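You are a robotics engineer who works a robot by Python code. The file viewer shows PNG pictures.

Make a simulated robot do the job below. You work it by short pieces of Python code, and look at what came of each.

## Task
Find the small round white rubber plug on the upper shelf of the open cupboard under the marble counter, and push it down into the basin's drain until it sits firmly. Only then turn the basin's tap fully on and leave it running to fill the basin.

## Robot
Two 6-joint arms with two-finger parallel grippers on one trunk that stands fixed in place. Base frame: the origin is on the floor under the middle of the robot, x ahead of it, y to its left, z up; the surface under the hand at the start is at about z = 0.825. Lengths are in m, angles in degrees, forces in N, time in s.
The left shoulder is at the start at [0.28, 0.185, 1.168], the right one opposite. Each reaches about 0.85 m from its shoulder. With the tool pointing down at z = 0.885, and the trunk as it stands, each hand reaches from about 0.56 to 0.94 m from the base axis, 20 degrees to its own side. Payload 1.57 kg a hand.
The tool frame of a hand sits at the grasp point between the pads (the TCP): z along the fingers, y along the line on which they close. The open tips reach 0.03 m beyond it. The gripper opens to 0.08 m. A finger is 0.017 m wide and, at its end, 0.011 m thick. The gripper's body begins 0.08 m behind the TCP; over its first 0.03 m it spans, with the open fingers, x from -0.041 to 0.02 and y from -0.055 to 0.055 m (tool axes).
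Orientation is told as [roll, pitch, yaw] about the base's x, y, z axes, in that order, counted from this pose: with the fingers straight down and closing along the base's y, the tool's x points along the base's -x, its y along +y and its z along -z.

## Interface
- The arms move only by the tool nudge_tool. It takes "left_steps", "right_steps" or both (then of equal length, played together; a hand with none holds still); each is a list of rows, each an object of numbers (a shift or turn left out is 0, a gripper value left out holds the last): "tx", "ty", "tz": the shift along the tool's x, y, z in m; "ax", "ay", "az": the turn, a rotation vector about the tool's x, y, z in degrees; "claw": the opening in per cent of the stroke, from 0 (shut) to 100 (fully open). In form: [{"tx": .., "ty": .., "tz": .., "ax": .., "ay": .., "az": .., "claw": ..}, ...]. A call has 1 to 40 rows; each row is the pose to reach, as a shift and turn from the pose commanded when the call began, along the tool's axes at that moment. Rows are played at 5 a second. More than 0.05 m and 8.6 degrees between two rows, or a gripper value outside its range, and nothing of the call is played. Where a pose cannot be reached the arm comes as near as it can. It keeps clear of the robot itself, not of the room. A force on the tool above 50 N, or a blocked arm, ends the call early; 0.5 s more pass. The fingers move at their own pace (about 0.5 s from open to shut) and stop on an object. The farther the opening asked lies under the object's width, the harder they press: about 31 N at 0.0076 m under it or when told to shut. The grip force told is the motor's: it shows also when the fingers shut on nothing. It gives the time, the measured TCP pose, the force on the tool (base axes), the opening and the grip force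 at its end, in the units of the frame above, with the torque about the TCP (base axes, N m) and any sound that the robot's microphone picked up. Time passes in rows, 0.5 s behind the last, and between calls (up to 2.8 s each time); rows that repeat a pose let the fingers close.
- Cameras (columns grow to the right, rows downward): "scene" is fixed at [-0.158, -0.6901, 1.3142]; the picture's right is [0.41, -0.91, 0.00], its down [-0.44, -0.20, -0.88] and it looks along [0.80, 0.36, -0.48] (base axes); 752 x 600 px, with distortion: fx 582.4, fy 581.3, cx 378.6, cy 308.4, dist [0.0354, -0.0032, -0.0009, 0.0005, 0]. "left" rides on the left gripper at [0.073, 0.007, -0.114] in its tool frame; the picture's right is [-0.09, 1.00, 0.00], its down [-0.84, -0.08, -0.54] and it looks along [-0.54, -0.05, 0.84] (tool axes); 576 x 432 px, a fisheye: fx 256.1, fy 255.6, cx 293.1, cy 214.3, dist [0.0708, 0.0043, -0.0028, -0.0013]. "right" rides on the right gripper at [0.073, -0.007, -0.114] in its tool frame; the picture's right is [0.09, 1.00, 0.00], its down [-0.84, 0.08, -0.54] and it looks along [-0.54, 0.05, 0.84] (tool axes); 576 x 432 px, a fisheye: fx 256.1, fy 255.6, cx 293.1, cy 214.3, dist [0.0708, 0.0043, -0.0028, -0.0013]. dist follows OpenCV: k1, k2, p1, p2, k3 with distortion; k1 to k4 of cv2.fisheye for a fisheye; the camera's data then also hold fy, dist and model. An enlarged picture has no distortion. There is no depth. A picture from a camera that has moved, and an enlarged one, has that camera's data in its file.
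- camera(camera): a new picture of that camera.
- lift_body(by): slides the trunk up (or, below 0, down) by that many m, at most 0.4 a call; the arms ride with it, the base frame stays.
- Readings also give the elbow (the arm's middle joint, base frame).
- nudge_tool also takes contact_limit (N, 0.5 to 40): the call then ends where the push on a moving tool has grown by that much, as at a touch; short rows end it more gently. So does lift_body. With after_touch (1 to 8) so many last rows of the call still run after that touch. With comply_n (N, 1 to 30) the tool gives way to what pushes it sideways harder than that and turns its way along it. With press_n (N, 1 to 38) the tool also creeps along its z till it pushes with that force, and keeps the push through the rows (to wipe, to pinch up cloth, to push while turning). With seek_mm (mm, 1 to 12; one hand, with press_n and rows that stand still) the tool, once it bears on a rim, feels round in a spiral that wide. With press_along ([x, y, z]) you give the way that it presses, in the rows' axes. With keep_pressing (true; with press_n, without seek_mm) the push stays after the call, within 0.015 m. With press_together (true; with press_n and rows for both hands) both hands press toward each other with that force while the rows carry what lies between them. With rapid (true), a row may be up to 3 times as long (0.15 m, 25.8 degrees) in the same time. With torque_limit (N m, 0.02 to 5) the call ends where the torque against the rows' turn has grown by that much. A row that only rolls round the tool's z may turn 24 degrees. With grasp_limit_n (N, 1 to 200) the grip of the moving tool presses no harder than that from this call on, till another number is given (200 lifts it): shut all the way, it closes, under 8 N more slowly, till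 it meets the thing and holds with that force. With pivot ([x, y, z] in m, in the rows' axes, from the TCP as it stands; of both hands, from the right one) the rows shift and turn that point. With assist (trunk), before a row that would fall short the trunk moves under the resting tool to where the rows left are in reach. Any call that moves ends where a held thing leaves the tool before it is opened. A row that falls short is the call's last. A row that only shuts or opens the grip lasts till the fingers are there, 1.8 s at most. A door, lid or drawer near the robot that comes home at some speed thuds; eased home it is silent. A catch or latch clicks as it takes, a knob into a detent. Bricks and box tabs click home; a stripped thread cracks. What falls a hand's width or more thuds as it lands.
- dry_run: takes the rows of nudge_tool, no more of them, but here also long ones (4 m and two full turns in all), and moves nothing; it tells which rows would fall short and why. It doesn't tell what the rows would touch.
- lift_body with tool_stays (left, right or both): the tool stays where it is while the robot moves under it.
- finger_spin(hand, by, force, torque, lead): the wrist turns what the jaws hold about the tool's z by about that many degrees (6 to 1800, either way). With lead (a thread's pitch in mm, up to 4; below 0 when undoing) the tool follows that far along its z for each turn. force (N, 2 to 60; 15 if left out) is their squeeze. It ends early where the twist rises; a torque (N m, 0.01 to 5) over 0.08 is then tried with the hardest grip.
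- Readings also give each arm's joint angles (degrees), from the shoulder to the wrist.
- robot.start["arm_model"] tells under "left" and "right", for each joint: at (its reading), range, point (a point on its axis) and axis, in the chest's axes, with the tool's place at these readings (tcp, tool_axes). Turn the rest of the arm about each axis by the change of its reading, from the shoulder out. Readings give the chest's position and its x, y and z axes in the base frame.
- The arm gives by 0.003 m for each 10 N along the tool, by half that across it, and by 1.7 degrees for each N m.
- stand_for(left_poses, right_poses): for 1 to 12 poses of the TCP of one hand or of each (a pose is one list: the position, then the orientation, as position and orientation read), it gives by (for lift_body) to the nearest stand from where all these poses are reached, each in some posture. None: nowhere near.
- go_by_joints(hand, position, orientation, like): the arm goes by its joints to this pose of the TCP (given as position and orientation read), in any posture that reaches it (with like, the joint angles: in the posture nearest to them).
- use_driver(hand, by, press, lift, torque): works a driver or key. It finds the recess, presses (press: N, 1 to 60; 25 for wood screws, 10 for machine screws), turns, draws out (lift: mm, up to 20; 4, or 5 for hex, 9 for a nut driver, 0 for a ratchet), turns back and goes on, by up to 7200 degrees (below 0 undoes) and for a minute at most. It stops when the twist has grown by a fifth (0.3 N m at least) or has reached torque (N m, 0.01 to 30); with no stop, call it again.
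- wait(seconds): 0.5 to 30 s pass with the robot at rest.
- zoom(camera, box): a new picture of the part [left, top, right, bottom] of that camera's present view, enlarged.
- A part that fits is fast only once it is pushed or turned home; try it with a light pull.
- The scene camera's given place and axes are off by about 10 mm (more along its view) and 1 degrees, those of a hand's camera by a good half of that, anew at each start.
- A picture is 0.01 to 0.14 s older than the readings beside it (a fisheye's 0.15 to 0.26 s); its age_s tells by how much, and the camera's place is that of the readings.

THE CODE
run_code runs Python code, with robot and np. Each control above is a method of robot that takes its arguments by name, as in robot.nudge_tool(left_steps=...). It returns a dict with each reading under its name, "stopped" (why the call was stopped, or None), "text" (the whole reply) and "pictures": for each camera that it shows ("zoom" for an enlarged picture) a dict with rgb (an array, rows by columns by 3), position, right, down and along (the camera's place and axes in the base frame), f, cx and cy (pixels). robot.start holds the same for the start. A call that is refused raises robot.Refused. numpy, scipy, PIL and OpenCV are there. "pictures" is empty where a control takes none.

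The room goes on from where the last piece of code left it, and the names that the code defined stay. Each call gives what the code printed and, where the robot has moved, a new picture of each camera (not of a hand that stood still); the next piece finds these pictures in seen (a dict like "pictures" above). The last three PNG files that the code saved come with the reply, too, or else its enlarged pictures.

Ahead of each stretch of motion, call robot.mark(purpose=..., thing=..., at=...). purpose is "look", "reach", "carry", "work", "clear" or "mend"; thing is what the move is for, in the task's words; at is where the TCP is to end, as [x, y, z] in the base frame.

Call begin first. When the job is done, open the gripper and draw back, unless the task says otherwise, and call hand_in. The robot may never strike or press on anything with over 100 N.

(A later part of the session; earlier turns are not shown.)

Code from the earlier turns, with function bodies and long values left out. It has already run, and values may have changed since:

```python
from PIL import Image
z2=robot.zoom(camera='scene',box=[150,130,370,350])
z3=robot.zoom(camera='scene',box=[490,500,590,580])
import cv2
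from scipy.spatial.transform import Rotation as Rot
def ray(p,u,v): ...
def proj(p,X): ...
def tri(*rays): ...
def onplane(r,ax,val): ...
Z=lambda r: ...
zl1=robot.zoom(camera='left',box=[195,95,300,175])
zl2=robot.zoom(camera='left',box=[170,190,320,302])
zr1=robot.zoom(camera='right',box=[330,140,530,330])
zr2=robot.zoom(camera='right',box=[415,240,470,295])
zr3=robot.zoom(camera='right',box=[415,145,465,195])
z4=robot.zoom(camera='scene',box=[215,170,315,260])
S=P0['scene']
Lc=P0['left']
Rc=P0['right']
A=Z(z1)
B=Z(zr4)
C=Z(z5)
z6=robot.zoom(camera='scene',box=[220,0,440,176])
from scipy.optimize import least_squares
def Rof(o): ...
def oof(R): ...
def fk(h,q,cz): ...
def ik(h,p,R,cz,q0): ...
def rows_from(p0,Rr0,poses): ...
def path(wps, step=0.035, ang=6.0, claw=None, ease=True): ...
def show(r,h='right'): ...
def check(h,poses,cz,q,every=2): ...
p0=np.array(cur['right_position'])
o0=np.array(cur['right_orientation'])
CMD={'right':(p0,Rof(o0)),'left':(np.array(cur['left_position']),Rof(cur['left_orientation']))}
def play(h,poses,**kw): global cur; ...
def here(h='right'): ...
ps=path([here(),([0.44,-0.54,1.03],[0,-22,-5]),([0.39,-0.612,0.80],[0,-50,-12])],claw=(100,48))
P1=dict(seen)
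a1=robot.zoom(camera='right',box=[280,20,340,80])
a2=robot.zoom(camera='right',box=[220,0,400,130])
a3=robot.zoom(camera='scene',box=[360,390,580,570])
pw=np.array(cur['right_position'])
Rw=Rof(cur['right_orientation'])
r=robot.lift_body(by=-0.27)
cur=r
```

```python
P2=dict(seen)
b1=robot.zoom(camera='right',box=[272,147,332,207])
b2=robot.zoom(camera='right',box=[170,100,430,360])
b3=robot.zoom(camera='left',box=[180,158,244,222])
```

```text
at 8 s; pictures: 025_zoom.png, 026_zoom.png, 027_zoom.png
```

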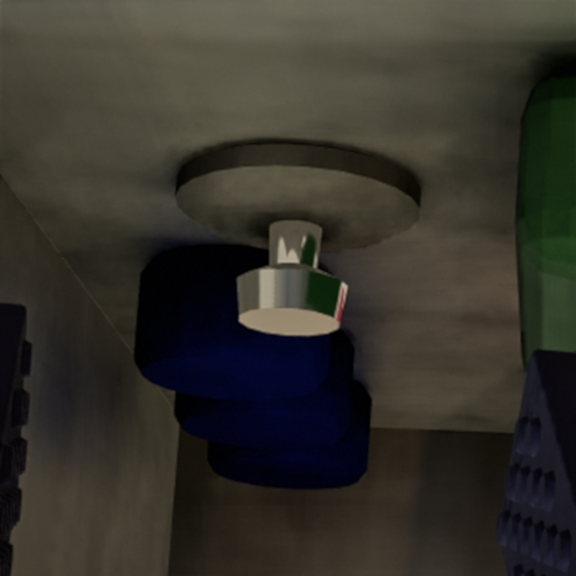

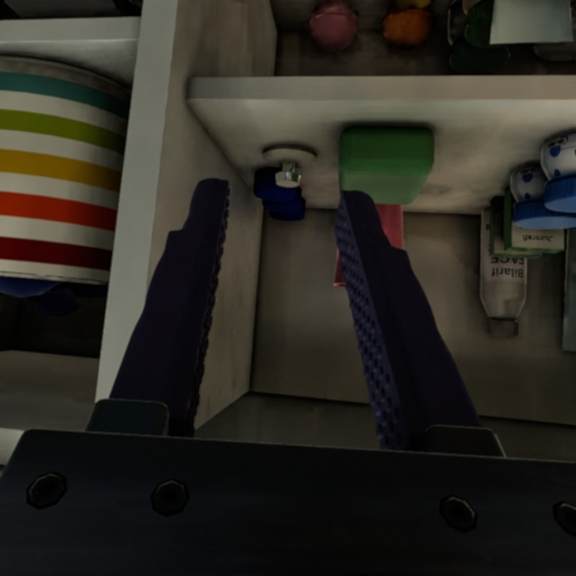

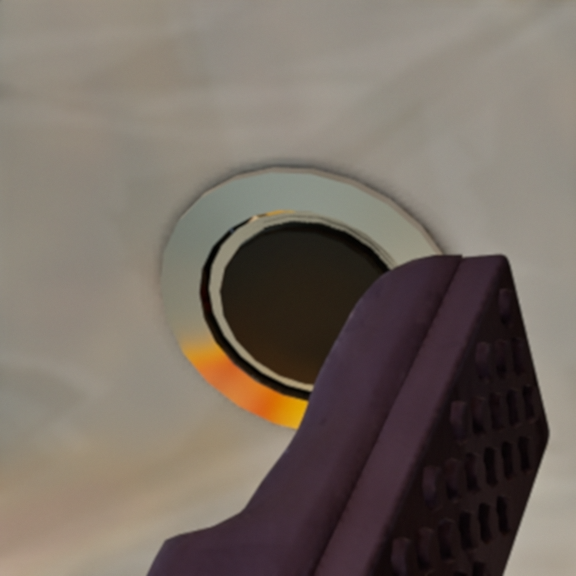

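```python
K,_=tri(ray(Z(a1),279,301),ray(Z(b1),290,322));print('knob top',K,_)
D,_=tri(ray(Z(a1),285,220),ray(Z(b1),298,208));print('disc top',D,_)
def width(p,a,b,X):
    o,d1=ray(p,*a);_,d2=ray(p,*b);return np.linalg.norm(d1-d2)*np.linalg.norm(X-o)
print('disc dia',width(Z(b1),(176,200),(420,213),D),width(Z(a1),(197,220),(374,218),D),'knob',width(Z(b1),(236,278),(348,285),K),width(Z(b1),(238,319),(341,324),K),'stem',width(Z(b1),(269,240),(321,243),K))
for v,dx in ((143,-.021),(166,-.022),(221,-.0045),(264,-.01),(270,-.01),(308,-.009)): print(v,onplane(ray(Z(b1),295,v),0,K[0]+dx))
print('shelf/div',tri(ray(Z(a2),164,89),ray(Z(b2),187,99)))
print('soap top back right',tri(ray(Z(a2),343,316),ray(Z(b2),345,200)))
print('soap bottom front',onplane(ray(Z(b2),342,128),2,D[2]-.005),onplane(ray(Z(a2),345,145),2,D[2]-.005))
R1=P1['right'];R2=P2['right']
print('apron corner R low',tri(ray(R1,58,126),ray(R2,35,279)))
# lines along y: intersect in xz
def xz(r1,r2):
    (o1,d1),(o2,d2)=r1,r2
    t=np.linalg.solve(np.array([[d1[0],-d2[0]],[d1[2],-d2[2]]]),(o2-o1)[[0,2]]);return o1+t[0]*d1,o2+t[1]*d2
b4=robot.zoom(camera='right',box=[440,290,560,400])
b5=robot.zoom(camera='right',box=[30,240,200,380])
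print('drain',tri(ray(Z(zl1),301,306),ray(Z(b3),311,301),ray(Z(zr3),251,299)),tri(ray(Z(zl1),301,306),ray(Z(b3),311,301)))
DR=np.array([0.620,0.04,0.72])
print('drain dia',[width(Z(zl1),a,b,DR) for a,b in [((246,306),(358,306)),((261,306),(340,306)),((268,306),(333,306))]])
b6=robot.zoom(camera='scene',box=[0,70,200,280])
```

```text
knob top [ 0.6488 -0.6422  0.4412] [0.0003543043506126992, 0.0003543043506125418]
disc top [ 0.6469 -0.6419  0.4197] [0.00031153822670486027, 0.00031153822670466127]
disc dia 0.04589703347887388 0.045753066195907625 knob 0.02101159291014836 0.01935928134527831 stem 0.009725839582355544
143 [ 0.6278 -0.6404  0.4139]
166 [ 0.6268 -0.64    0.4185]
221 [ 0.6443 -0.6416  0.4231]
264 [ 0.6388 -0.6403  0.433 ]
270 [ 0.6388 -0.6403  0.4341]
308 [ 0.6398 -0.6399  0.441 ]
shelf/div (array([ 0.5497, -0.6995,  0.4122]), [0.00043774157423104727, 0.0004377415742310733])
soap top back right (array([ 0.6761, -0.5948,  0.447 ]), [0.0011109847230996637, 0.001110984723099577])
soap bottom front [ 0.5908 -0.5977  0.4147] [ 0.5863 -0.5987  0.4147]
apron corner R low (array([ 0.5049, -1.0599,  0.6471]), [0.0008770287936195764, 0.000877028793619577])
drain (array([0.6195, 0.0399, 0.7179]), [0.0011716487628621315, 0.0017470025110305908, 0.002905628990696054]) (array([0.6186, 0.0394, 0.7159]), [0.0002012526145525779, 0.0002012526145525604])
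drain dia [np.float64(0.047704423530284625), np.float64(0.033648691372854894), np.float64(0.027689060910823442)]
at 8 s; pictures: 028_zoom.png, 029_zoom.png, 030_zoom.png
```

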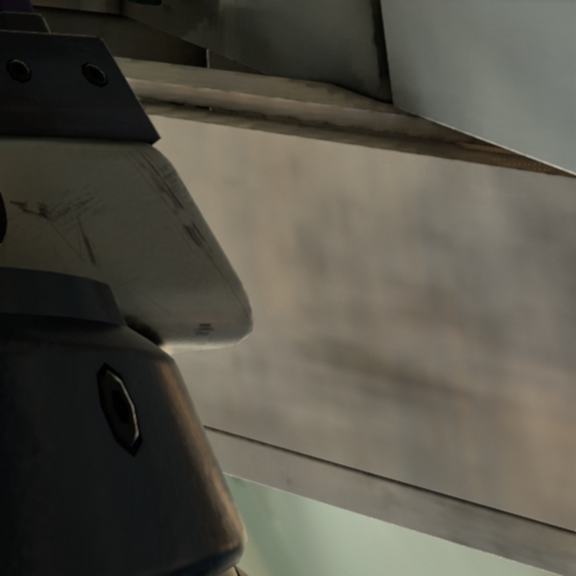

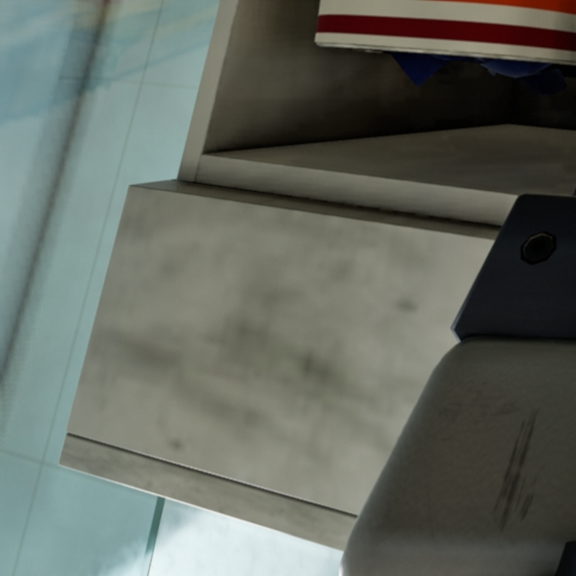

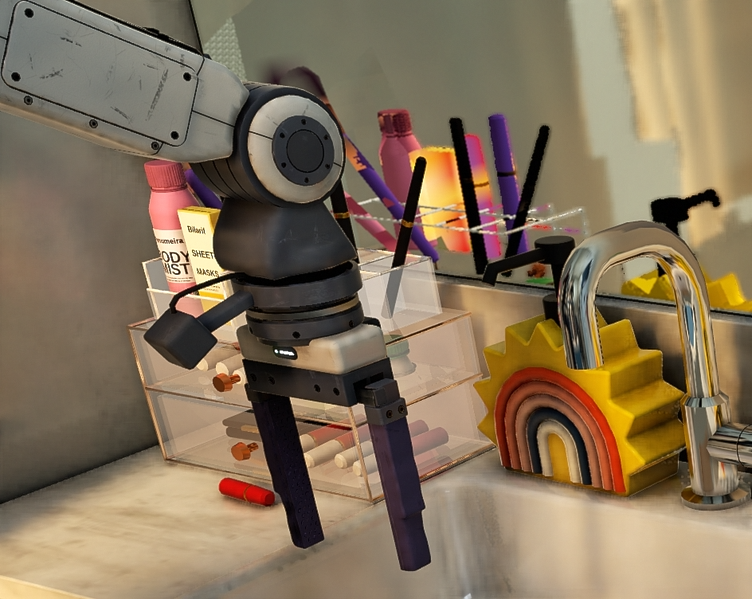

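```python
c1=robot.zoom(camera='right',box=[235,140,365,250])
pw=np.array(cur['right_position']);Rw=Rof(cur['right_orientation'])
print('cam in tool',Rw.T@(R2['position']-pw))
def overlay(p,pts,name,gain=1.0):
    im=np.clip(p['rgb'].astype(float)*gain,0,255).astype(np.uint8).copy()
    for uv in proj(p,pts):
        cv2.drawMarker(im,(int(round(uv[0])),int(round(uv[1]))),(255,0,0),cv2.MARKER_CROSS,8,1)
    Image.fromarray(im).save(name)
w=cur['right_gripper_width']/2
tp=[pw+Rw@np.array([x,y,z]) for x in(.0085,-.0085) for y in(w,-w) for z in(.03,0)]
print(proj(Z(c1),tp))
overlay(Z(c1),tp,'o1.png',2.5)
print('apron low',xz(ray(Z(a2),288,417),ray(Z(b5),480,237)),xz(ray(Z(a2),560,412),ray(Z(b4),200,123)),xz(ray(B,230,369),ray(Z(b4),200,123)))
print('counter top edge',xz(ray(R1,300,257),ray(Z(b5),330,545)),xz(ray(R1,300,257),ray(Rc,150,91)))
print('div front',tri(ray(Z(a2),106,424),ray(A,668,351)))
for x in (.53,.54):print('rail low',onplane(ray(Z(b5),500,195),0,x),onplane(ray(Z(b5),490,222),0,x))
print('drain dia',width(Z(b3),(180,225),(311,301),DR)*2,width(Z(b3),(290,166),(311,301),DR)*2,width(Z(zr3),(170,362),(332,237),DR))
```

```text
cam in tool [ 0.073  -0.008  -0.1136]
[[401.7282 224.8094]
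 [429.9849 330.4167]
 [134.5601 202.1848]
 [111.2633 304.9823]
 [383.4152 326.5539]
 [406.5516 443.5213]
 [130.9479 306.405 ]
 [108.532  421.3577]]
apron low (array([ 0.5005, -0.6134,  0.6462]), array([ 0.5005, -0.7747,  0.6462])) (array([ 0.4992, -0.5087,  0.6483]), array([ 0.4992, -0.4267,  0.6483])) (array([ 0.4945, -0.5254,  0.6463]), array([ 0.4945, -0.4299,  0.6463]))
counter top edge (array([ 0.5018, -0.6188,  0.8237]), array([ 0.5018, -0.8432,  0.8237])) (array([ 0.4897, -0.6173,  0.8233]), array([ 0.4897, -0.5727,  0.8233]))
div front (array([ 0.5147, -0.7053,  0.6276]), [0.009432467687486219, 0.009432467687485692])
rail low [ 0.53   -0.7868  0.63  ] [ 0.53   -0.7914  0.6481]
rail low [ 0.54   -0.7941  0.6331] [ 0.54   -0.7989  0.6518]
drain dia 0.04417470968135553 0.04204757476991413 0.04681780130035903
at 8 s; pictures: o1.png
```

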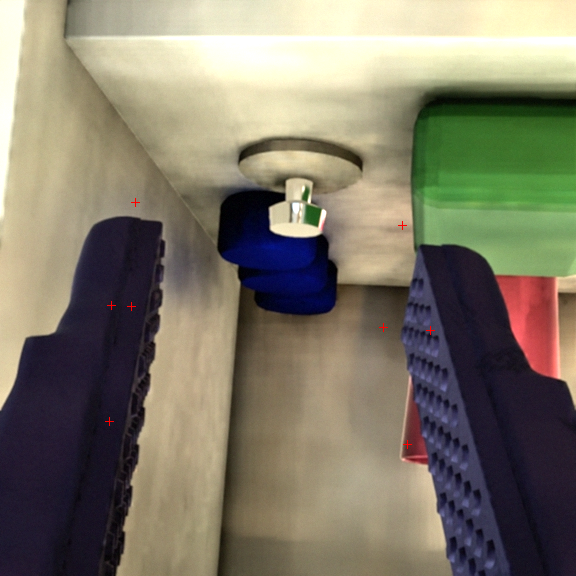

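```python
c2=robot.zoom(camera='left',box=[200,130,410,260])
c3=robot.zoom(camera='right',box=[165,290,450,380])
c4=robot.zoom(camera='left',box=[150,310,470,400])
for n,c in (('o1.png',c2),('o2.png',c3),('o3.png',c4)):
    Image.fromarray((255*(Z(c)['rgb']/255.)**.6).astype(np.uint8)).save(n)
```

```text
at 8 s; pictures: o1.png, o2.png, o3.png
```

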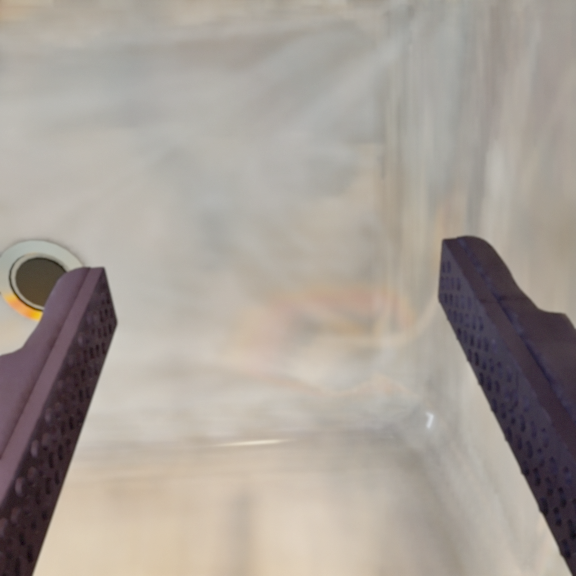

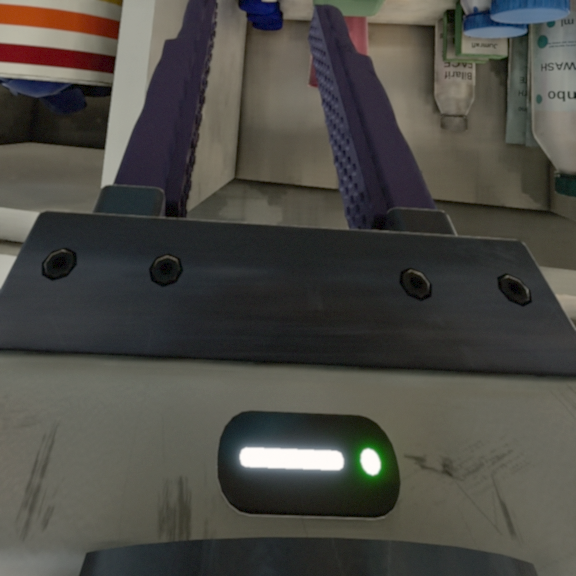

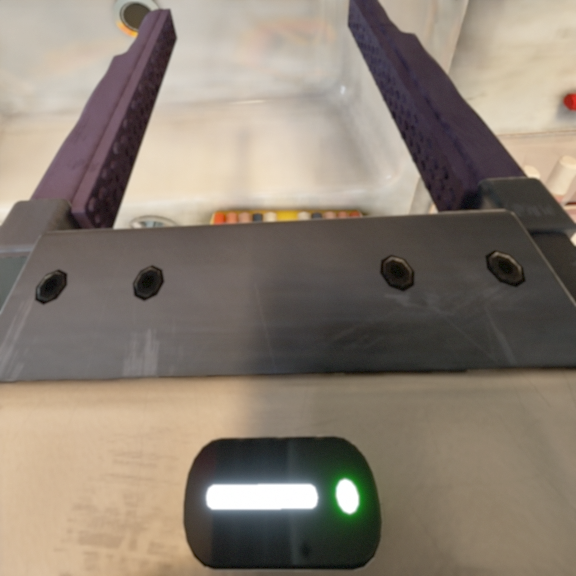

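```python
def TP(r,h): return (np.array(r[h+'_position']),Rof(r[h+'_orientation']))
T0r=TP(robot.start,'right');T0l=TP(robot.start,'left')
T1r=(np.array([0.3903,-0.6116,0.7972]),Rof([-0.2,-50.2,-11.9]));T2r=TP(cur,'right');T2l=TP(cur,'left')
TI=(np.zeros(3),np.eye(3))
# observation: (cam, tool pose, ray)
def ob(cam,T,p,u,v,s=1.): return (cam,T,ray(p,u,v),s)
W={
'knob':[ob('right',T1r,Z(a1),279,301),ob('right',T2r,Z(b1),290,322),ob('scene',TI,Z(z3),369,264)],
'disc':[ob('right',T1r,Z(a1),285,220),ob('right',T2r,Z(b1),298,208),ob('scene',TI,Z(z3),358,329)],
'shelfdiv':[ob('right',T1r,Z(a2),164,89),ob('right',T2r,Z(c1),66,39)],
'shelfL':[ob('right',T2r,R2,548,156,4),ob('scene',TI,C,438,392,2)],
'drain':[ob('left',T0l,Z(zl1),301,306),ob('left',T2l,Z(b3),311,301,2),ob('right',T0r,Z(zr3),251,299),ob('scene',TI,Z(z2),228,538)],
'levertop':[ob('right',T0r,Z(zr2),235,417),ob('scene',TI,Z(z4),348,177)],
'tapbase':[ob('left',T0l,Z(zl2),336,197,2),ob('scene',TI,Z(z4),232,487,2),ob('right',T0r,Z(zr2),221,140,2)],
'door':[ob('right',T0r,B,392,342,2),ob('scene',TI,C,365,266,2)],
'door2':[ob('right',T0r,B,412,343,2),ob('scene',TI,C,318,254,2)],
'apronR':[ob('right',T1r,R1,58,126,4),ob('right',T2r,Z(b5),130,185)],
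'dot':[ob('right',T1r,R1,334,305,3),ob('right',T0r,Rc,148,236,3),ob('scene',TI,S,546,268,2)],
}
# tool-fixed features: (kind, sx, sy, halfwidth, tool pose of the hand seen, observation)
TF=[('tip',1,1,.0192,T2r,ob('right',T2r,Z(c1),418,245)),('tip',1,-1,.0192,T2r,ob('right',T2r,Z(c1),162,222)),('tip',-1,1,.0192,T2r,ob('right',T2r,Z(c1),403,336)),
('tip',1,1,.04,T0r,ob('right',T0r,Z(zr1),64,173,2)),('tip',-1,1,.04,T0r,ob('right',T0r,Z(zr1),54,210,2)),('tip',1,-1,.04,T0r,ob('right',T0r,B,291,525,2)),
('tip',1,-1,.04,T2l,ob('left',T2l,Z(b3),506,256)),('tip',-1,-1,.04,T2l,ob('left',T2l,Z(b3),549,433)),('tip',1,1,.04,T2l,ob('left',T2l,Z(c2),443,240)),('tip',-1,1,.04,T2l,ob('left',T2l,Z(c2),438,298)),
('tip',1,1,.04,T0r,ob('scene',TI,Z(z6),289,548)),('tip',-1,1,.04,T0r,ob('scene',TI,Z(z6),309,539)),('tip',1,-1,.04,T0r,ob('scene',TI,Z(z6),480,570)),
('tip',1,1,.04,T2l,ob('scene',TI,Z(b6),304,549)),('tip',-1,1,.04,T2l,ob('scene',TI,Z(b6),324,539)),('tip',1,-1,.04,T2l,ob('scene',TI,Z(b6),401,568)),
('s1',0,-1,0,T2r,ob('right',T2r,Z(c3),59,264,3)),('s2',0,-1,0,T2r,ob('right',T2r,Z(c3),166,270,3)),('s2',0,1,0,T2r,ob('right',T2r,Z(c3),416,284,3)),('s1',0,1,0,T2r,ob('right',T2r,Z(c3),515,289,3)),
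('s1',0,-1,0,T2l,ob('left',T2l,Z(c4),51,287,3)),('s2',0,-1,0,T2l,ob('left',T2l,Z(c4),148,283,3)),('s2',0,1,0,T2l,ob('left',T2l,Z(c4),397,272,3)),('s1',0,1,0,T2l,ob('left',T2l,Z(c4),505,268,3)),
('s1',0,1,0,T0r,ob('scene',TI,Z(z6),266,216)),('s2',0,1,0,T0r,ob('scene',TI,Z(z6),304,218)),('s2',0,-1,0,T0r,ob('scene',TI,Z(z6),400,222)),('s1',0,-1,0,T0r,ob('scene',TI,Z(z6),440,224))]
CI={'scene':0,'right':6,'left':12}
def cray(x,o):
    cam,T,(p,d),s=o;i=CI[cam];R=T[1]
    return p+R@x[i:i+3],Rot.from_rotvec(R@x[i+3:i+6]).apply(d)
def solveBA():
    names=list(W)
    x0=np.r_[np.zeros(18),0,0.0085,0.012,0.035,0.019,-0.09,np.concatenate([tri(*[o[2] for o in W[n]])[0] for n in names])]
    def res(x):
        r=[x[0:3]/.008,x[3:6]/.012,x[6:9]/.004,x[9:12]/.007,x[12:15]/.004,x[15:18]/.007,[x[18]/.001,(x[19]-.0085)/.001]]
        for j,n in enumerate(names):
            X=x[24+3*j:27+3*j]
            for o in W[n]:
                p,d=cray(x,o);L=np.linalg.norm(X-p);r.append(np.cross(X-p,d)/np.hypot(.0005,L*o[3]*(.001 if o[0]=='scene' else .002)))
        for k,sx,sy,w,T,o in TF:
            t={'tip':[sx*x[19],sy*(w+x[18]),.03],'s1':[x[20],sy*x[21],x[23]],'s2':[x[20],sy*x[22],x[23]]}[k]
            X=T[0]+T[1]@np.array(t);p,d=cray(x,o);L=np.linalg.norm(X-p);r.append(np.cross(X-p,d)/np.hypot(.001 if o[0]=='scene' else .0004,L*o[3]*.001))
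        return np.concatenate(r)
    r=least_squares(res,x0,loss='soft_l1');x=r.x
    print('cost',r.cost,'n',len(r.fun),'max',np.abs(r.fun).max())
    for c,i in CI.items(): print(c,x[i:i+3],np.degrees(x[i+3:i+6]))
    print(x[18:24])
    out={n:x[24+3*j:27+3*j] for j,n in enumerate(names)}
    for n in out: print(n,out[n])
    return x,out
CAL,PT=solveBA()
def fix(p,cam,T=TI):
    i=CI[cam];R=T[1];Q=Rot.from_rotvec(R@CAL[i+3:i+6]);q=dict(p)
    q['position']=p['position']+R@CAL[i:i+3]
    for k in('right','down','along'): q[k]=Q.apply(np.array(p[k]))
    return q
for T,p in((T0r,Rc),(T1r,R1),(T2r,R2),(T2r,Z(c1)),(T0l,Lc),(T2l,Z(c2))): print(T[1].T@(p['position']-T[0]))
```

```text
cost 21.916321608253895 n 188 max 2.497121828413226
scene [ 0.0086  0.0045 -0.0107] [ 0.4692 -0.2611 -0.2672]
right [ 0.0052 -0.003  -0.0092] [0.4567 0.3246 0.2897]
left [ 0.0011 -0.0056 -0.0003] [ 0.1447 -0.0515 -0.1196]
[ 0.0008  0.008   0.0185  0.0338  0.0185 -0.0888]
knob [ 0.6332 -0.6459  0.442 ]
disc [ 0.6319 -0.6458  0.4203]
shelfdiv [ 0.5341 -0.7024  0.4143]
shelfL [ 0.5319 -0.3014  0.4147]
drain [0.6169 0.0341 0.7216]
levertop [ 0.7728 -0.0174  0.9503]
tapbase [0.7747 0.0395 0.8417]
door [ 0.4337 -0.3111  0.6279]
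door2 [ 0.4317 -0.2812  0.6276]
apronR [ 0.49   -1.0629  0.6474]
dot [ 0.727  -0.5819  0.9174]
[ 0.0746 -0.0068 -0.1142]
[ 0.0725 -0.0059 -0.1135]
[ 0.073  -0.008  -0.1136]
[ 0.073  -0.008  -0.1136]
[ 0.0745  0.0067 -0.1145]
[ 0.0739  0.0076 -0.1131]
at 8 s; pictures: none, as the robot has not moved
```

```python
OG=[0,-52,-10];RG=Rof(OG)
KC=np.array([0.6325,-0.646,0.438])
G=KC-0.018*RG[:,2]
pre=G+np.array([-0.04,0.007,0.02])
ps=path([here(),(pre,OG)],step=0.028)
q=check('right',ps+[(G,RG)],0.8978,cur['right_joint angles'],every=3)
robot.mark(purpose='reach',thing='white rubber plug',at=list(map(float,G)))
r=play('right',ps)
T3r=TP(cur,'right')
d1=robot.zoom(camera='right',box=[235,110,365,240])
d2=robot.zoom(camera='scene',box=[400,400,650,600])
```

```text
0 [ 0.399 -0.611  0.527] [  97.   74.    0.  100.   90.   50. -172.] 0.0002 elb [ 0.239 -0.509  0.957] wr [ 0.23  -0.575  0.671]
3 [ 0.462 -0.62   0.507] [  88.   78.    0.   95.   97.   50. -171.] 0.0 elb [ 0.289 -0.514  0.934] wr [ 0.291 -0.585  0.649]
6 [ 0.531 -0.63   0.484] [  79.   83.    0.   87.  103.   48. -167.] 0.0 elb [ 0.341 -0.511  0.904] wr [ 0.358 -0.597  0.624]
9 [ 0.579 -0.637  0.469] [  74.   87.    0.   79.  105.   47. -162.] 0.0 elb [ 0.373 -0.502  0.881] wr [ 0.404 -0.606  0.608]
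10 [ 0.619 -0.644  0.449] [  69.   92.    0.   69.  105.   44. -156.] 0.0 elb [ 0.397 -0.491  0.851] wr [ 0.444 -0.613  0.588]
stopped: None t 10.3 {'position': [0.5795, -0.6371, 0.4686], 'orientation': [0.4, -51.8, -10.3], 'ft_force': [0.6, -0.1, 0.2], 'moment': [-0.01, -0.01, -0.02], 'gripper_width': 0.0384, 'grasp_force': 0.0, 'joint angles': [73.5, 87.0, 0.0, 77.9, 103.9, 46.6, -161.0], 'elbow': [0.372, -0.5031, 0.8763], "joints allow a turn about the tool's z of": [330.0, -10.0]} chest [0.2801, 0.0009, 0.8979]
at 10 s; pictures: scene, right, 036_zoom.png, 037_zoom.png
```

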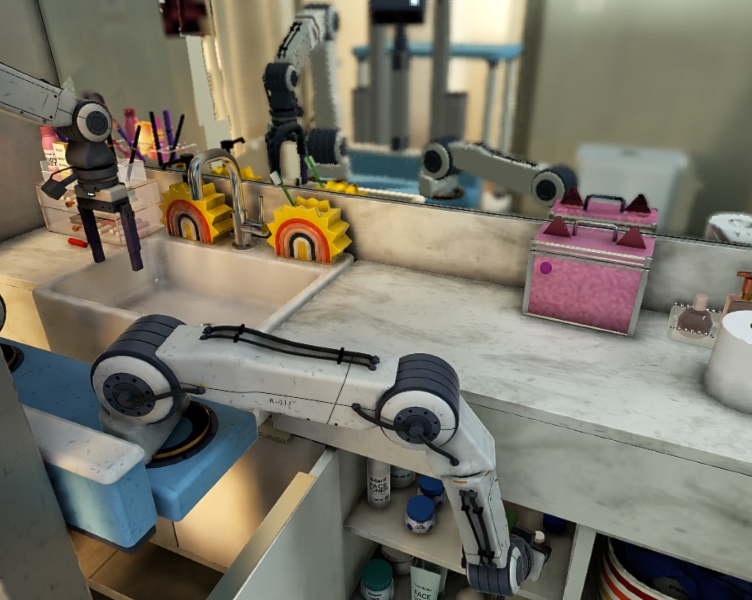

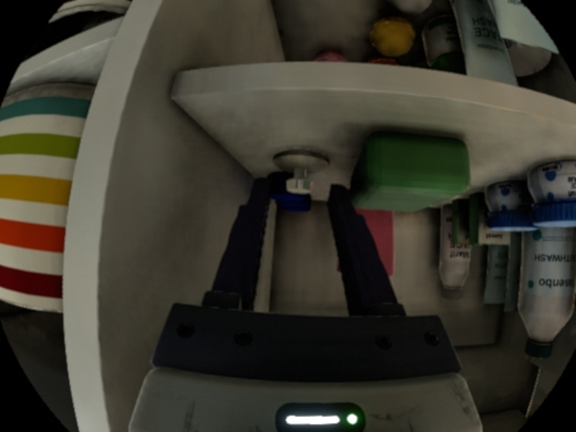

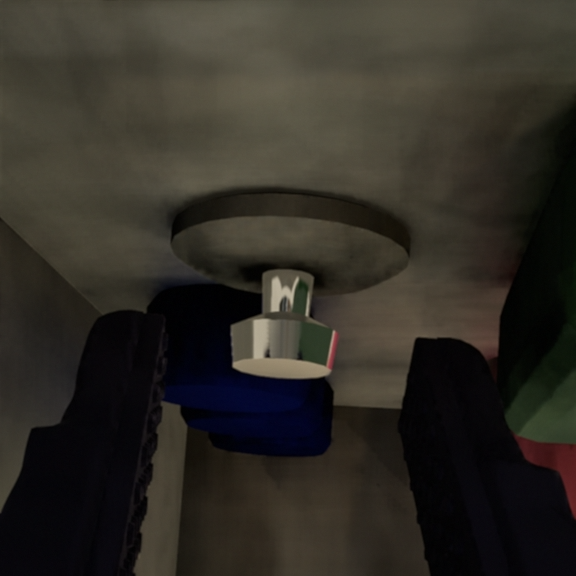

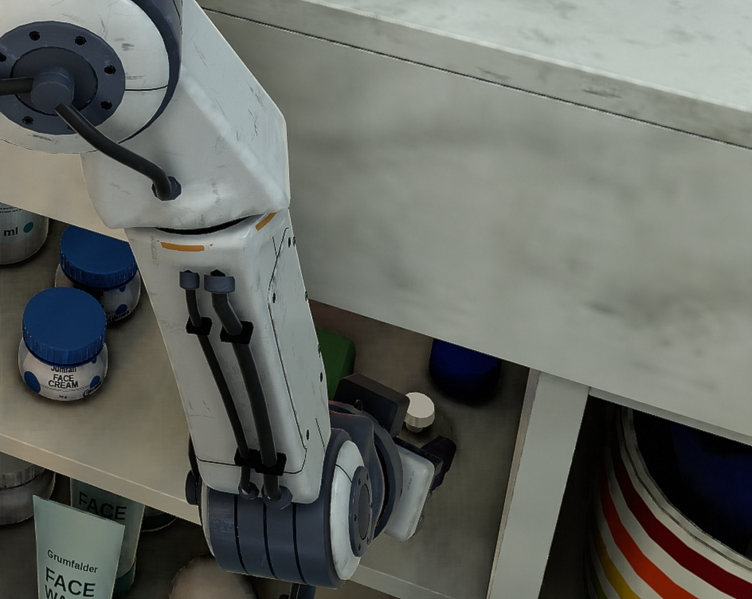

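```python
W['knob'].append(ob('right',T3r,Z(d1),282,369))
W['disc'].append(ob('right',T3r,Z(d1),290,257,3))
W['shelfdiv'].append(ob('right',T3r,seen['right'],171,97,4))
CAL,PT=solveBA()
print('dia',width(fix(Z(d1),'right',T3r),(171,240),(409,258),PT['disc']),width(fix(Z(b1),'right',T2r),(176,200),(420,213),PT['disc']),width(fix(Z(a1),'right',T1r),(197,220),(374,218),PT['disc']))
q,_=ik('right',G,RG,.8979,cur['right_joint angles']);print(q,np.array(fk('right',q,.8979)[2]))
```

```text
cost 22.004749502618736 n 197 max 2.5174250712531507
scene [ 0.0089  0.0046 -0.0105] [ 0.4751 -0.2366 -0.2655]
right [ 0.0051 -0.003  -0.0092] [0.4451 0.3517 0.2899]
left [ 0.0011 -0.0056 -0.0003] [ 0.1447 -0.0334 -0.1174]
[ 0.0008  0.008   0.0184  0.0338  0.0185 -0.0888]
knob [ 0.633  -0.6457  0.4419]
disc [ 0.6317 -0.6456  0.4203]
shelfdiv [ 0.5336 -0.7022  0.4145]
shelfL [ 0.5319 -0.3012  0.4146]
drain [0.6168 0.0341 0.7217]
levertop [ 0.7727 -0.0174  0.9503]
tapbase [0.7746 0.0395 0.8416]
door [ 0.4335 -0.3111  0.6281]
door2 [ 0.4315 -0.2811  0.6277]
apronR [ 0.4901 -1.0628  0.6472]
dot [ 0.7269 -0.5818  0.9173]
dia 0.04526527560055928 0.0455240193125541 0.0456006803164997
[  68.9449   92.0658    0.       68.5642  104.8585   44.2954 -155.9884] [[ 0.2796 -0.1859  0.798 ]
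 [ 0.2796 -0.1859  0.898 ]
 [ 0.315  -0.2779  0.8945]
 [ 0.3971 -0.4912  0.8507]
 [ 0.4203 -0.5514  0.7745]
 [ 0.4439 -0.6128  0.5876]
 [ 0.4983 -0.6223  0.5445]]
at 10 s; pictures: none, as the robot has not moved
```

```python
KC=np.array([0.6325,-0.6457,0.4380]);G=KC-0.018*RG[:,2]
pa=CMD['right'][0]
ps=[(pa+(G-pa)*u,RG,48) for u in(.15,.42,.7,.9,1)]+[(G,RG,48),(G,RG,0)]
r=play('right',ps)
T4r=TP(cur,'right')
e1=robot.zoom(camera='right',box=[235,120,365,250])
```

```text
stopped: None t 12.1 {'position': [0.6167, -0.6435, 0.4494], 'orientation': [0.2, -52.1, -10.0], 'ft_force': [-0.3, 1.8, 5.9], 'mean force': [-0.08, 0.25, 3.59], 'moment': [-0.11, -0.04, -0.02], 'gripper_width': 0.0194, 'grasp_force': 31.1, 'joint angles': [69.3, 92.1, 0.0, 68.3, 104.2, 44.6, -155.6], 'elbow': [0.3954, -0.4925, 0.8502], "joints allow a turn about the tool's z of": [320.0, -10.0]} chest [0.2799, 0.0011, 0.8981]
at 12 s; pictures: scene, right, 040_zoom.png
```

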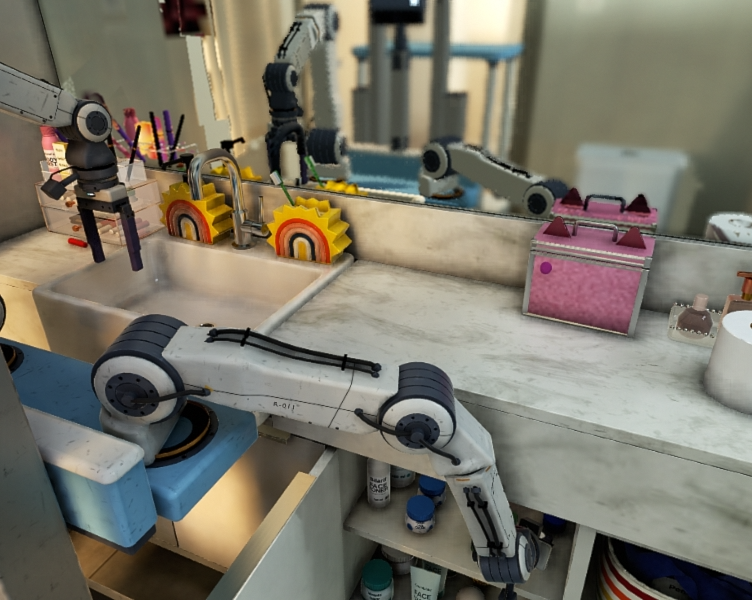

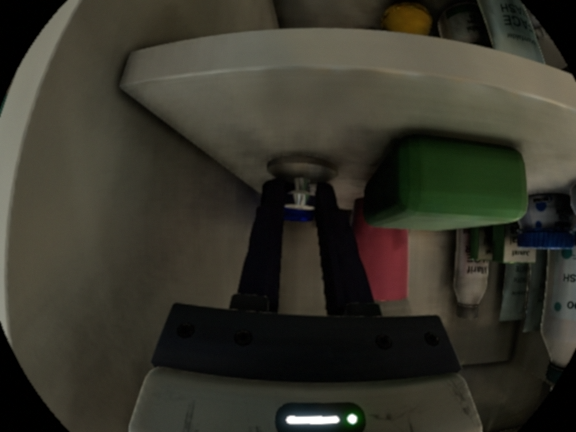

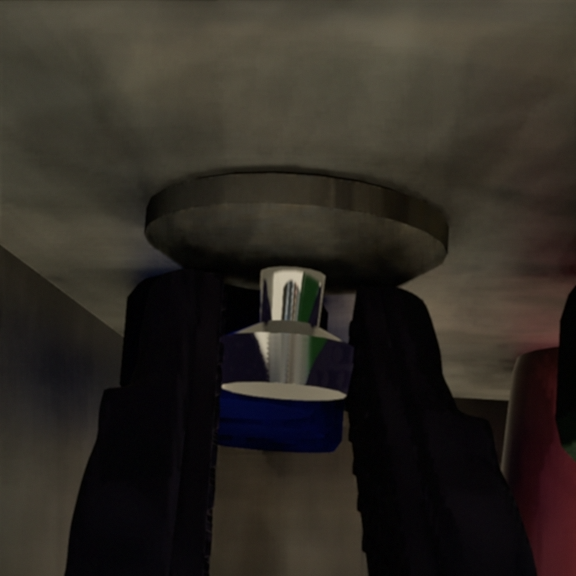

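```python
ps=path([here(),([0.585,-0.638,0.475],[0,-52,-9]),([0.47,-0.61,0.51],[0,-52,-3]),([0.41,-0.58,0.58],[0,-52,5]),([0.405,-0.565,0.635],[0,-52,10])],step=0.03)
q=check('right',ps,0.898,cur['right_joint angles'],every=3)
ps2=path([([0.405,-0.565,0.905],[0,-52,10]),([0.56,-0.40,0.905],[0,-52,38]),([0.61,-0.15,0.90],[0,-52,65]),([0.61,0.01,0.87],[0,-52,75])])
check('right',ps2,1.168,q,every=3)
robot.mark(purpose='carry',thing='white rubber plug',at=[0.405,-0.565,0.905])
r=play('right',ps)
if not r['stopped'] and r['right_gripper_width']>0.015:
    r=robot.lift_body(by=0.27);cur=r;show(r)
    for h in CMD: CMD[h]=TP(r,h)
T5r=TP(cur,'right');T5l=TP(cur,'left')
f1=robot.zoom(camera='right',box=[235,120,365,250])
```

```text
0 [ 0.611 -0.642  0.456] [  70.   90.    0.   71.  105.   45. -157.] 0.0 elb [ 0.393 -0.494  0.86 ] wr [ 0.436 -0.612  0.595]
3 [ 0.542 -0.629  0.489] [  78.   83.    0.   84.   99.   49. -164.] 0.0 elb [ 0.346 -0.51   0.904] wr [ 0.367 -0.607  0.627]
6 [ 0.464 -0.608  0.514] [  89.   78.    0.   92.   86.   52. -167.] 0.0 elb [ 0.285 -0.515  0.933] wr [ 0.286 -0.6    0.652]
9 [ 0.41  -0.581  0.578] [  96.   67.    0.  101.   70.   55. -165.] 0.0 elb [ 0.244 -0.5    0.994] wr [ 0.234 -0.596  0.717]
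12 [ 0.405 -0.565  0.635] [  97.   58.    0.  106.   63.   58. -162.] 0.0 elb [ 0.244 -0.481  1.043] wr [ 0.23  -0.596  0.774]
0 [ 0.416 -0.558  0.905] [  95.   58.    0.  107.   63.   58. -162.] 0.0 elb [ 0.252 -0.481  1.315] wr [ 0.242 -0.593  1.044]
3 [ 0.492 -0.496  0.905] [  83.   56.    0.  113.   66.   56. -167.] 0.0 elb [ 0.317 -0.476  1.323] wr [ 0.329 -0.566  1.044]
6 [ 0.552 -0.418  0.905] [  69.   55.    0.  118.   71.   54. -172.] 0.0 elb [ 0.383 -0.456  1.329] wr [ 0.408 -0.521  1.044]
7 [ 0.563 -0.39   0.905] [  65.   54.    0.  120.   71.   54. -172.] 0.0032 elb [ 0.401 -0.447  1.331] wr [ 0.429 -0.506  1.045]
8 [ 0.574 -0.36   0.905] [  60.   54.    0.  121.   71.   53. -172.] 0.0069 elb [ 0.421 -0.435  1.333] wr [ 0.45  -0.487  1.046]
9 [ 0.583 -0.328  0.904] [  56.   53.    0.  123.   71.   53. -172.] 0.0107 elb [ 0.441 -0.421  1.335] wr [ 0.472 -0.466  1.047]
10 [ 0.591 -0.295  0.904] [  50.   53.    0.  124.   73.   52. -172.] 0.0144 elb [ 0.462 -0.404  1.337] wr [ 0.494 -0.443  1.048]
11 [ 0.599 -0.261  0.903] [  44.   53.    0.  125.   74.   52. -172.] 0.0178 elb [ 0.482 -0.384  1.339] wr [ 0.515 -0.416  1.049]
12 [ 0.604 -0.226  0.902] [  38.   53.    0.  126.   76.   51. -172.] 0.0209 elb [ 0.501 -0.361  1.34 ] wr [ 0.534 -0.388  1.049]
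13 [ 0.608 -0.191  0.901] [  32.   52.    0.  127.   79.   51. -172.] 0.0237 elb [ 0.518 -0.337  1.34 ] wr [ 0.551 -0.357  1.049]
14 [ 0.61  -0.157  0.9  ] [  26.   52.    0.  128.   82.   50. -172.] 0.0263 elb [ 0.532 -0.311  1.341] wr [ 0.564 -0.326  1.05 ]
15 [ 0.61  -0.124  0.898] [  20.   52.    0.  128.   85.   50. -172.] 0.0288 elb [ 0.544 -0.283  1.34 ] wr [ 0.575 -0.295  1.049]
16 [ 0.61  -0.091  0.893] [  14.   53.    0.  128.   89.   50. -172.] 0.0309 elb [ 0.555 -0.255  1.337] wr [ 0.585 -0.262  1.045]
17 [ 0.61  -0.058  0.887] [   8.   54.    0.  127.   93.   50. -172.] 0.0322 elb [ 0.565 -0.225  1.331] wr [ 0.593 -0.229  1.039]
18 [ 0.61  -0.025  0.879] [   2.   56.    0.  126.   97.   50. -172.] 0.0327 elb [ 0.571 -0.194  1.323] wr [ 0.6   -0.195  1.031]
19 [ 0.61  -0.002  0.873] [  -3.   57.    0.  124.  100.   50. -172.] 0.0325 elb [ 0.574 -0.173  1.317] wr [ 0.603 -0.171  1.025]
20 [0.61 0.01 0.87] [  -5.   58.    0.  124.  102.   50. -172.] 0.0322 elb [ 0.575 -0.162  1.314] wr [ 0.604 -0.159  1.022]
stopped: None t 15.2 {'position': [0.4055, -0.5657, 0.6345], 'orientation': [0.2, -51.9, 9.9], 'ft_force': [0.1, -0.3, -0.5], 'moment': [-0.02, 0.02, -0.01], 'gripper_width': 0.0194, 'grasp_force': 31.3, 'joint angles': [96.8, 57.9, 0.0, 105.4, 62.2, 58.4, -161.0], 'elbow': [0.2459, -0.4808, 1.0439], "joints allow a turn about the tool's z of": [330.0, -10.0]} chest [0.2801, 0.0009, 0.8979]
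stopped: None t 18.9 {'position': [0.4055, -0.5665, 0.9041], 'orientation': [0.2, -52.0, 10.0], 'ft_force': [-0.1, 0.0, -0.7], 'moment': [0.01, -0.01, -0.01], 'gripper_width': 0.0194, 'grasp_force': 31.0, 'joint angles': [96.7, 58.2, 0.0, 105.1, 62.2, 58.4, -161.0], 'elbow': [0.2449, -0.4787, 1.312]} chest [0.2805, -0.0004, 1.1682]
at 19 s; pictures: scene, right, left, 044_zoom.png
```

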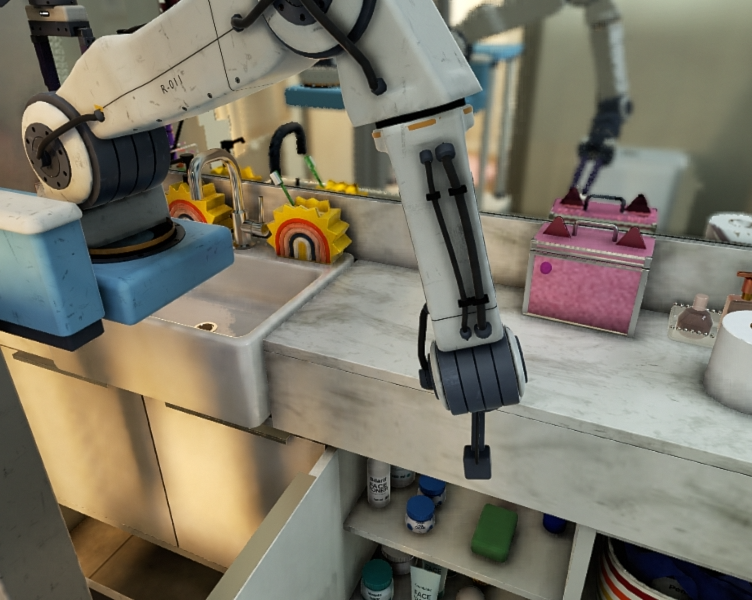

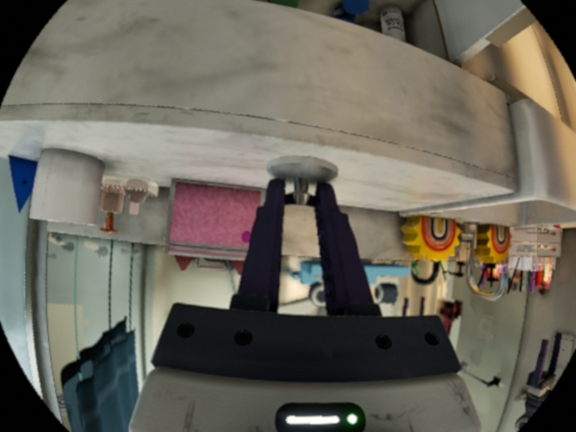

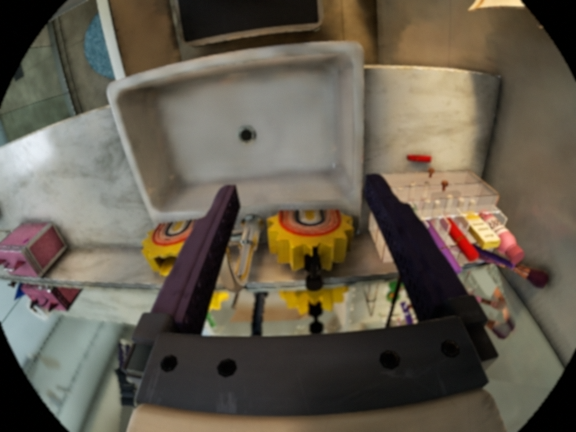

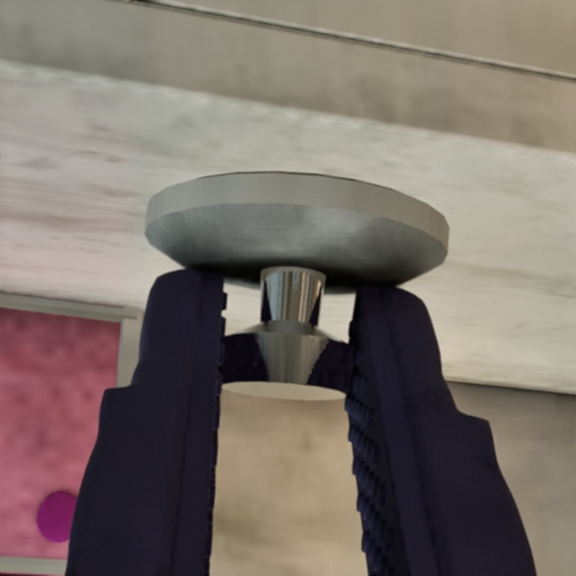

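```python
P5=dict(seen)
g1=robot.zoom(camera='left',box=[110,40,370,230])
VL0=fix(Z(g1),'left',T5l);VL2=fix(P2['left'],'left',T2l);VR0=fix(Z(zr1),'right',T0r);VS=fix(P2['scene'],'scene')
xs=np.arange(0.84,0.42,-0.001);ys=np.arange(0.32,-0.26,-0.001)
XX,YY=np.meshgrid(xs,ys,indexing='ij')
def rect(p,z):
    uv=proj(p,np.c_[XX.ravel(),YY.ravel(),np.full(XX.size,z)]).astype(np.float32)
    return cv2.remap(p['rgb'],uv[:,0].reshape(XX.shape),uv[:,1].reshape(XX.shape),cv2.INTER_CUBIC)
def grid(im):
    im=im.copy()
    for x in np.arange(.45,.84,.05):
        i=int(round((.84-x)*1000));im[i,::4]=(255,0,0);cv2.putText(im,'%.2f'%x,(0,i-2),0,.35,(0,255,0))
    for y in np.arange(-.25,.32,.05):
        j=int(round((.32-y)*1000));im[::4,j]=(255,0,0);cv2.putText(im,'%.2f'%y,(j-12,415),0,.35,(0,255,0))
    return im
def enh(im): return np.clip((im.astype(float)-60)*2.2,0,255).astype(np.uint8)
Image.fromarray(np.vstack([np.hstack([grid(enh(rect(VL0,.728))),grid(enh(rect(VL2,.728)))]),np.hstack([grid(enh(rect(VR0,.728))),grid(enh(rect(VS,.728)))])])).save('o1.png')
Image.fromarray(np.vstack([np.hstack([grid(rect(VL0,.838)),grid(rect(VL2,.838))]),np.hstack([grid(rect(fix(Rc,'right',T0r),.838)),grid(rect(VS,.838))])])).save('o2.png')
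```

```text
at 19 s; pictures: o1.png, o2.png
```

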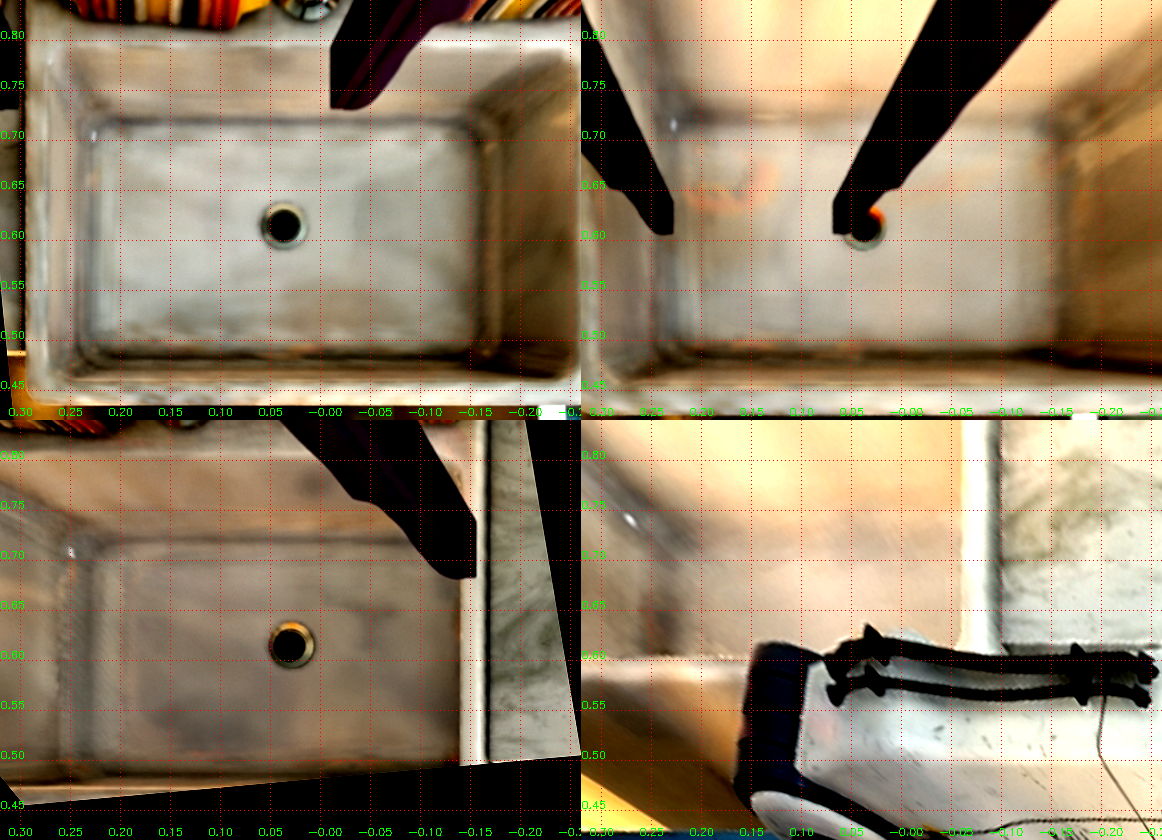

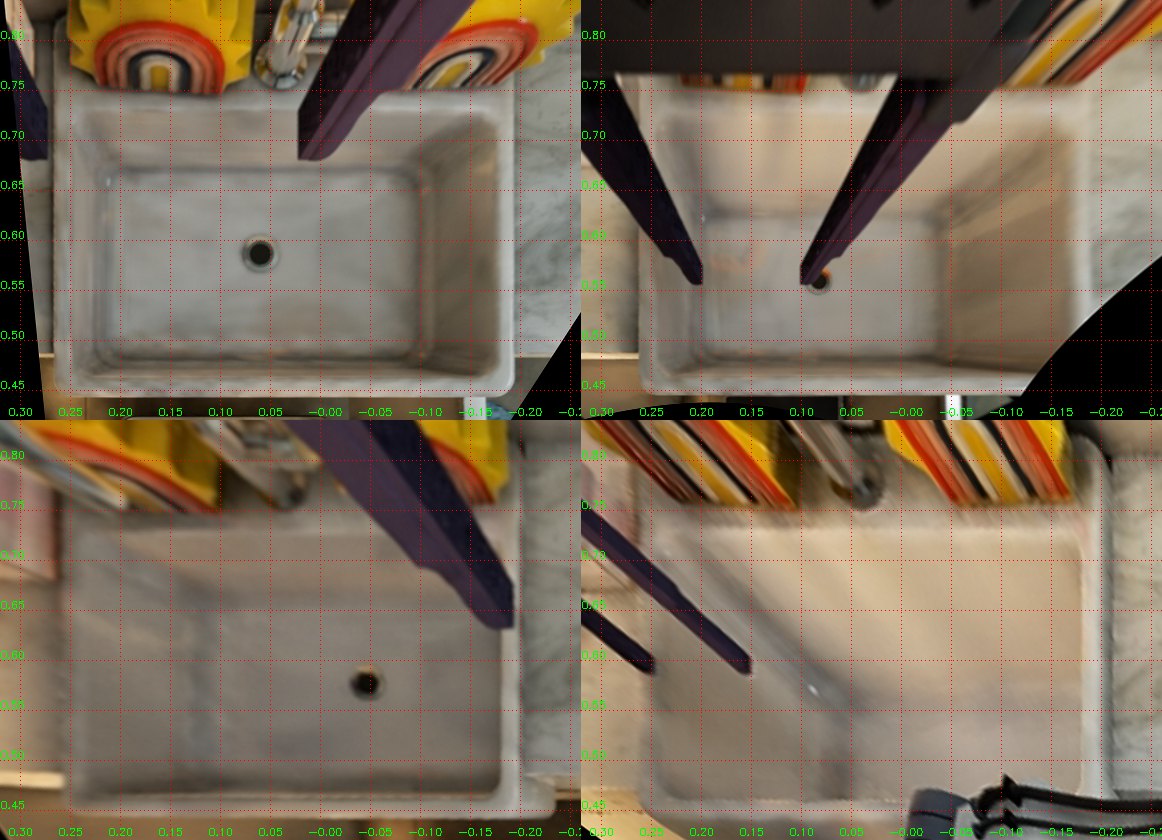

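```python
DR=PT['drain'].copy()
kt=T4r[1].T@(np.array([0.6325,-0.6457,0.438])-T4r[0]);print('knob in tool',kt)
bt=T4r[1].T@(np.array([0.6320,-0.6457,0.4147])-T4r[0]);print('plug bottom in tool',bt)
for cz in (1.168,1.28,1.39):
  for yaw in (55,):
    for dz in (0,0.06,0.15):
        R=Rof([0,-52,yaw]);p=DR+[0,0,dz]-R@bt
        for q0 in ([0,70,0,110,95,50,-160],[0,70,0,110,-85,-50,0]):
            q,e=ik('right',p,R,cz,q0);print(cz,yaw,dz,np.round(q),round(e,4),np.round(fk('right',q,cz)[2][3],3))
qa=np.array(cur['right_joint angles'])
R=Rof([0,-52,55]);p=DR+[0,0,0.15]-R@bt
qb,_=ik('right',p,R,1.168,[0,70,0,110,-85,-50,0])
for u in np.linspace(0,1,11):
    pp,RR,_=fk('right',qa+(qb-qa)*u,1.168);print(round(u,1),pp,RR[:,2])
h1=robot.zoom(camera='scene',box=[180,308,232,348])
h2=robot.zoom(camera='left',box=[228,116,266,154])
h3=robot.zoom(camera='right',box=[430,205,520,305])
```

```text
knob in tool [-0.0008  0.0005  0.0196]
plug bottom in tool [0.0179 0.0004 0.0335]
1.168 55 0 [ -11.   78.    0.  114.  128.   54. -172.] 0.0628 [ 0.602 -0.123  1.204]
1.168 55 0 [-15.  83.   0. 123. -32. -73. -17.] 0.0 [ 0.598 -0.099  1.173]
1.168 55 0.06 [ -12.   66.    0.  124.  129.   52. -172.] 0.058 [ 0.587 -0.122  1.271]
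1.168 55 0.06 [-15.  72.   0. 132. -32. -72. -16.] 0.0 [ 0.592 -0.101  1.235]
1.168 55 0.15 [ -13.   48.    0.  137.  130.   50. -172.] 0.0419 [ 0.54  -0.127  1.363]
1.168 55 0.15 [-15.  54.   0. 143. -34. -66. -12.] 0.0 [ 0.555 -0.111  1.334]
1.28 55 0 [ -10.  100.    0.   91.  127.   56. -172.] 0.0591 [ 0.592 -0.13   1.187]
1.28 55 0 [-15. 102.   0. 101. -32. -70. -15.] 0.0 [ 0.583 -0.103  1.178]
1.28 55 0.06 [ -11.   88.    0.  104.  127.   55. -172.] 0.0632 [ 0.604 -0.126  1.256]
1.28 55 0.06 [-15.  92.   0. 113. -32. -73. -17.] 0.0 [ 0.595 -0.1    1.234]
1.28 55 0.15 [ -11.   70.    0.  121.  128.   53. -172.] 0.0603 [ 0.594 -0.122  1.359]
1.28 55 0.15 [-15.  76.   0. 129. -32. -73. -17.] 0.0 [ 0.596 -0.1    1.324]
1.39 55 0 [ -10.  125.    0.   59.  128.   55. -172.] 0.037 [ 0.525 -0.141  1.174]
1.39 55 0 [-15. 122.   0.  70. -35. -62.  -9.] 0.0 [ 0.531 -0.117  1.187]
1.39 55 0.06 [ -10.  111.    0.   78.  127.   56. -172.] 0.0518 [ 0.57  -0.135  1.241]
1.39 55 0.06 [-15. 110.   0.  88. -33. -67. -13.] 0.0 [ 0.565 -0.108  1.242]
1.39 55 0.15 [ -10.   92.    0.  100.  127.   56. -172.] 0.0624 [ 0.601 -0.127  1.343]
1.39 55 0.15 [-15.  95.   0. 109. -32. -72. -16.] 0.0 [ 0.592 -0.101  1.325]
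0.0 [ 0.4055 -0.5673  0.9036] [ 0.7752  0.1403 -0.6159]
0.1 [ 0.4345 -0.514   0.8634] [ 0.5493  0.3085 -0.7766]
0.2 [ 0.4492 -0.475   0.8347] [ 0.2952  0.3466 -0.8904]
0.3 [ 0.4646 -0.4513  0.8166] [ 0.0912  0.2615 -0.9609]
0.4 [ 0.4922 -0.4344  0.8078] [-0.0024  0.1038 -0.9946]
0.5 [ 0.5355 -0.4107  0.8067] [ 0.035  -0.0504 -0.9981]
0.6 [ 0.5883 -0.3665  0.8124] [ 0.1772 -0.1263 -0.976 ]
0.7 [ 0.6365 -0.2945  0.8246] [ 0.3605 -0.077  -0.9296]
0.8 [ 0.6633 -0.1969  0.8437] [ 0.5058  0.1008 -0.8568]
0.9 [ 0.6556 -0.0856  0.8707] [ 0.5466  0.3654 -0.7535]
1.0 [0.6083 0.0213 0.9064] [ 0.452   0.6455 -0.6157]
at 19 s; pictures: 047_zoom.png, 048_zoom.png, 049_zoom.png
```

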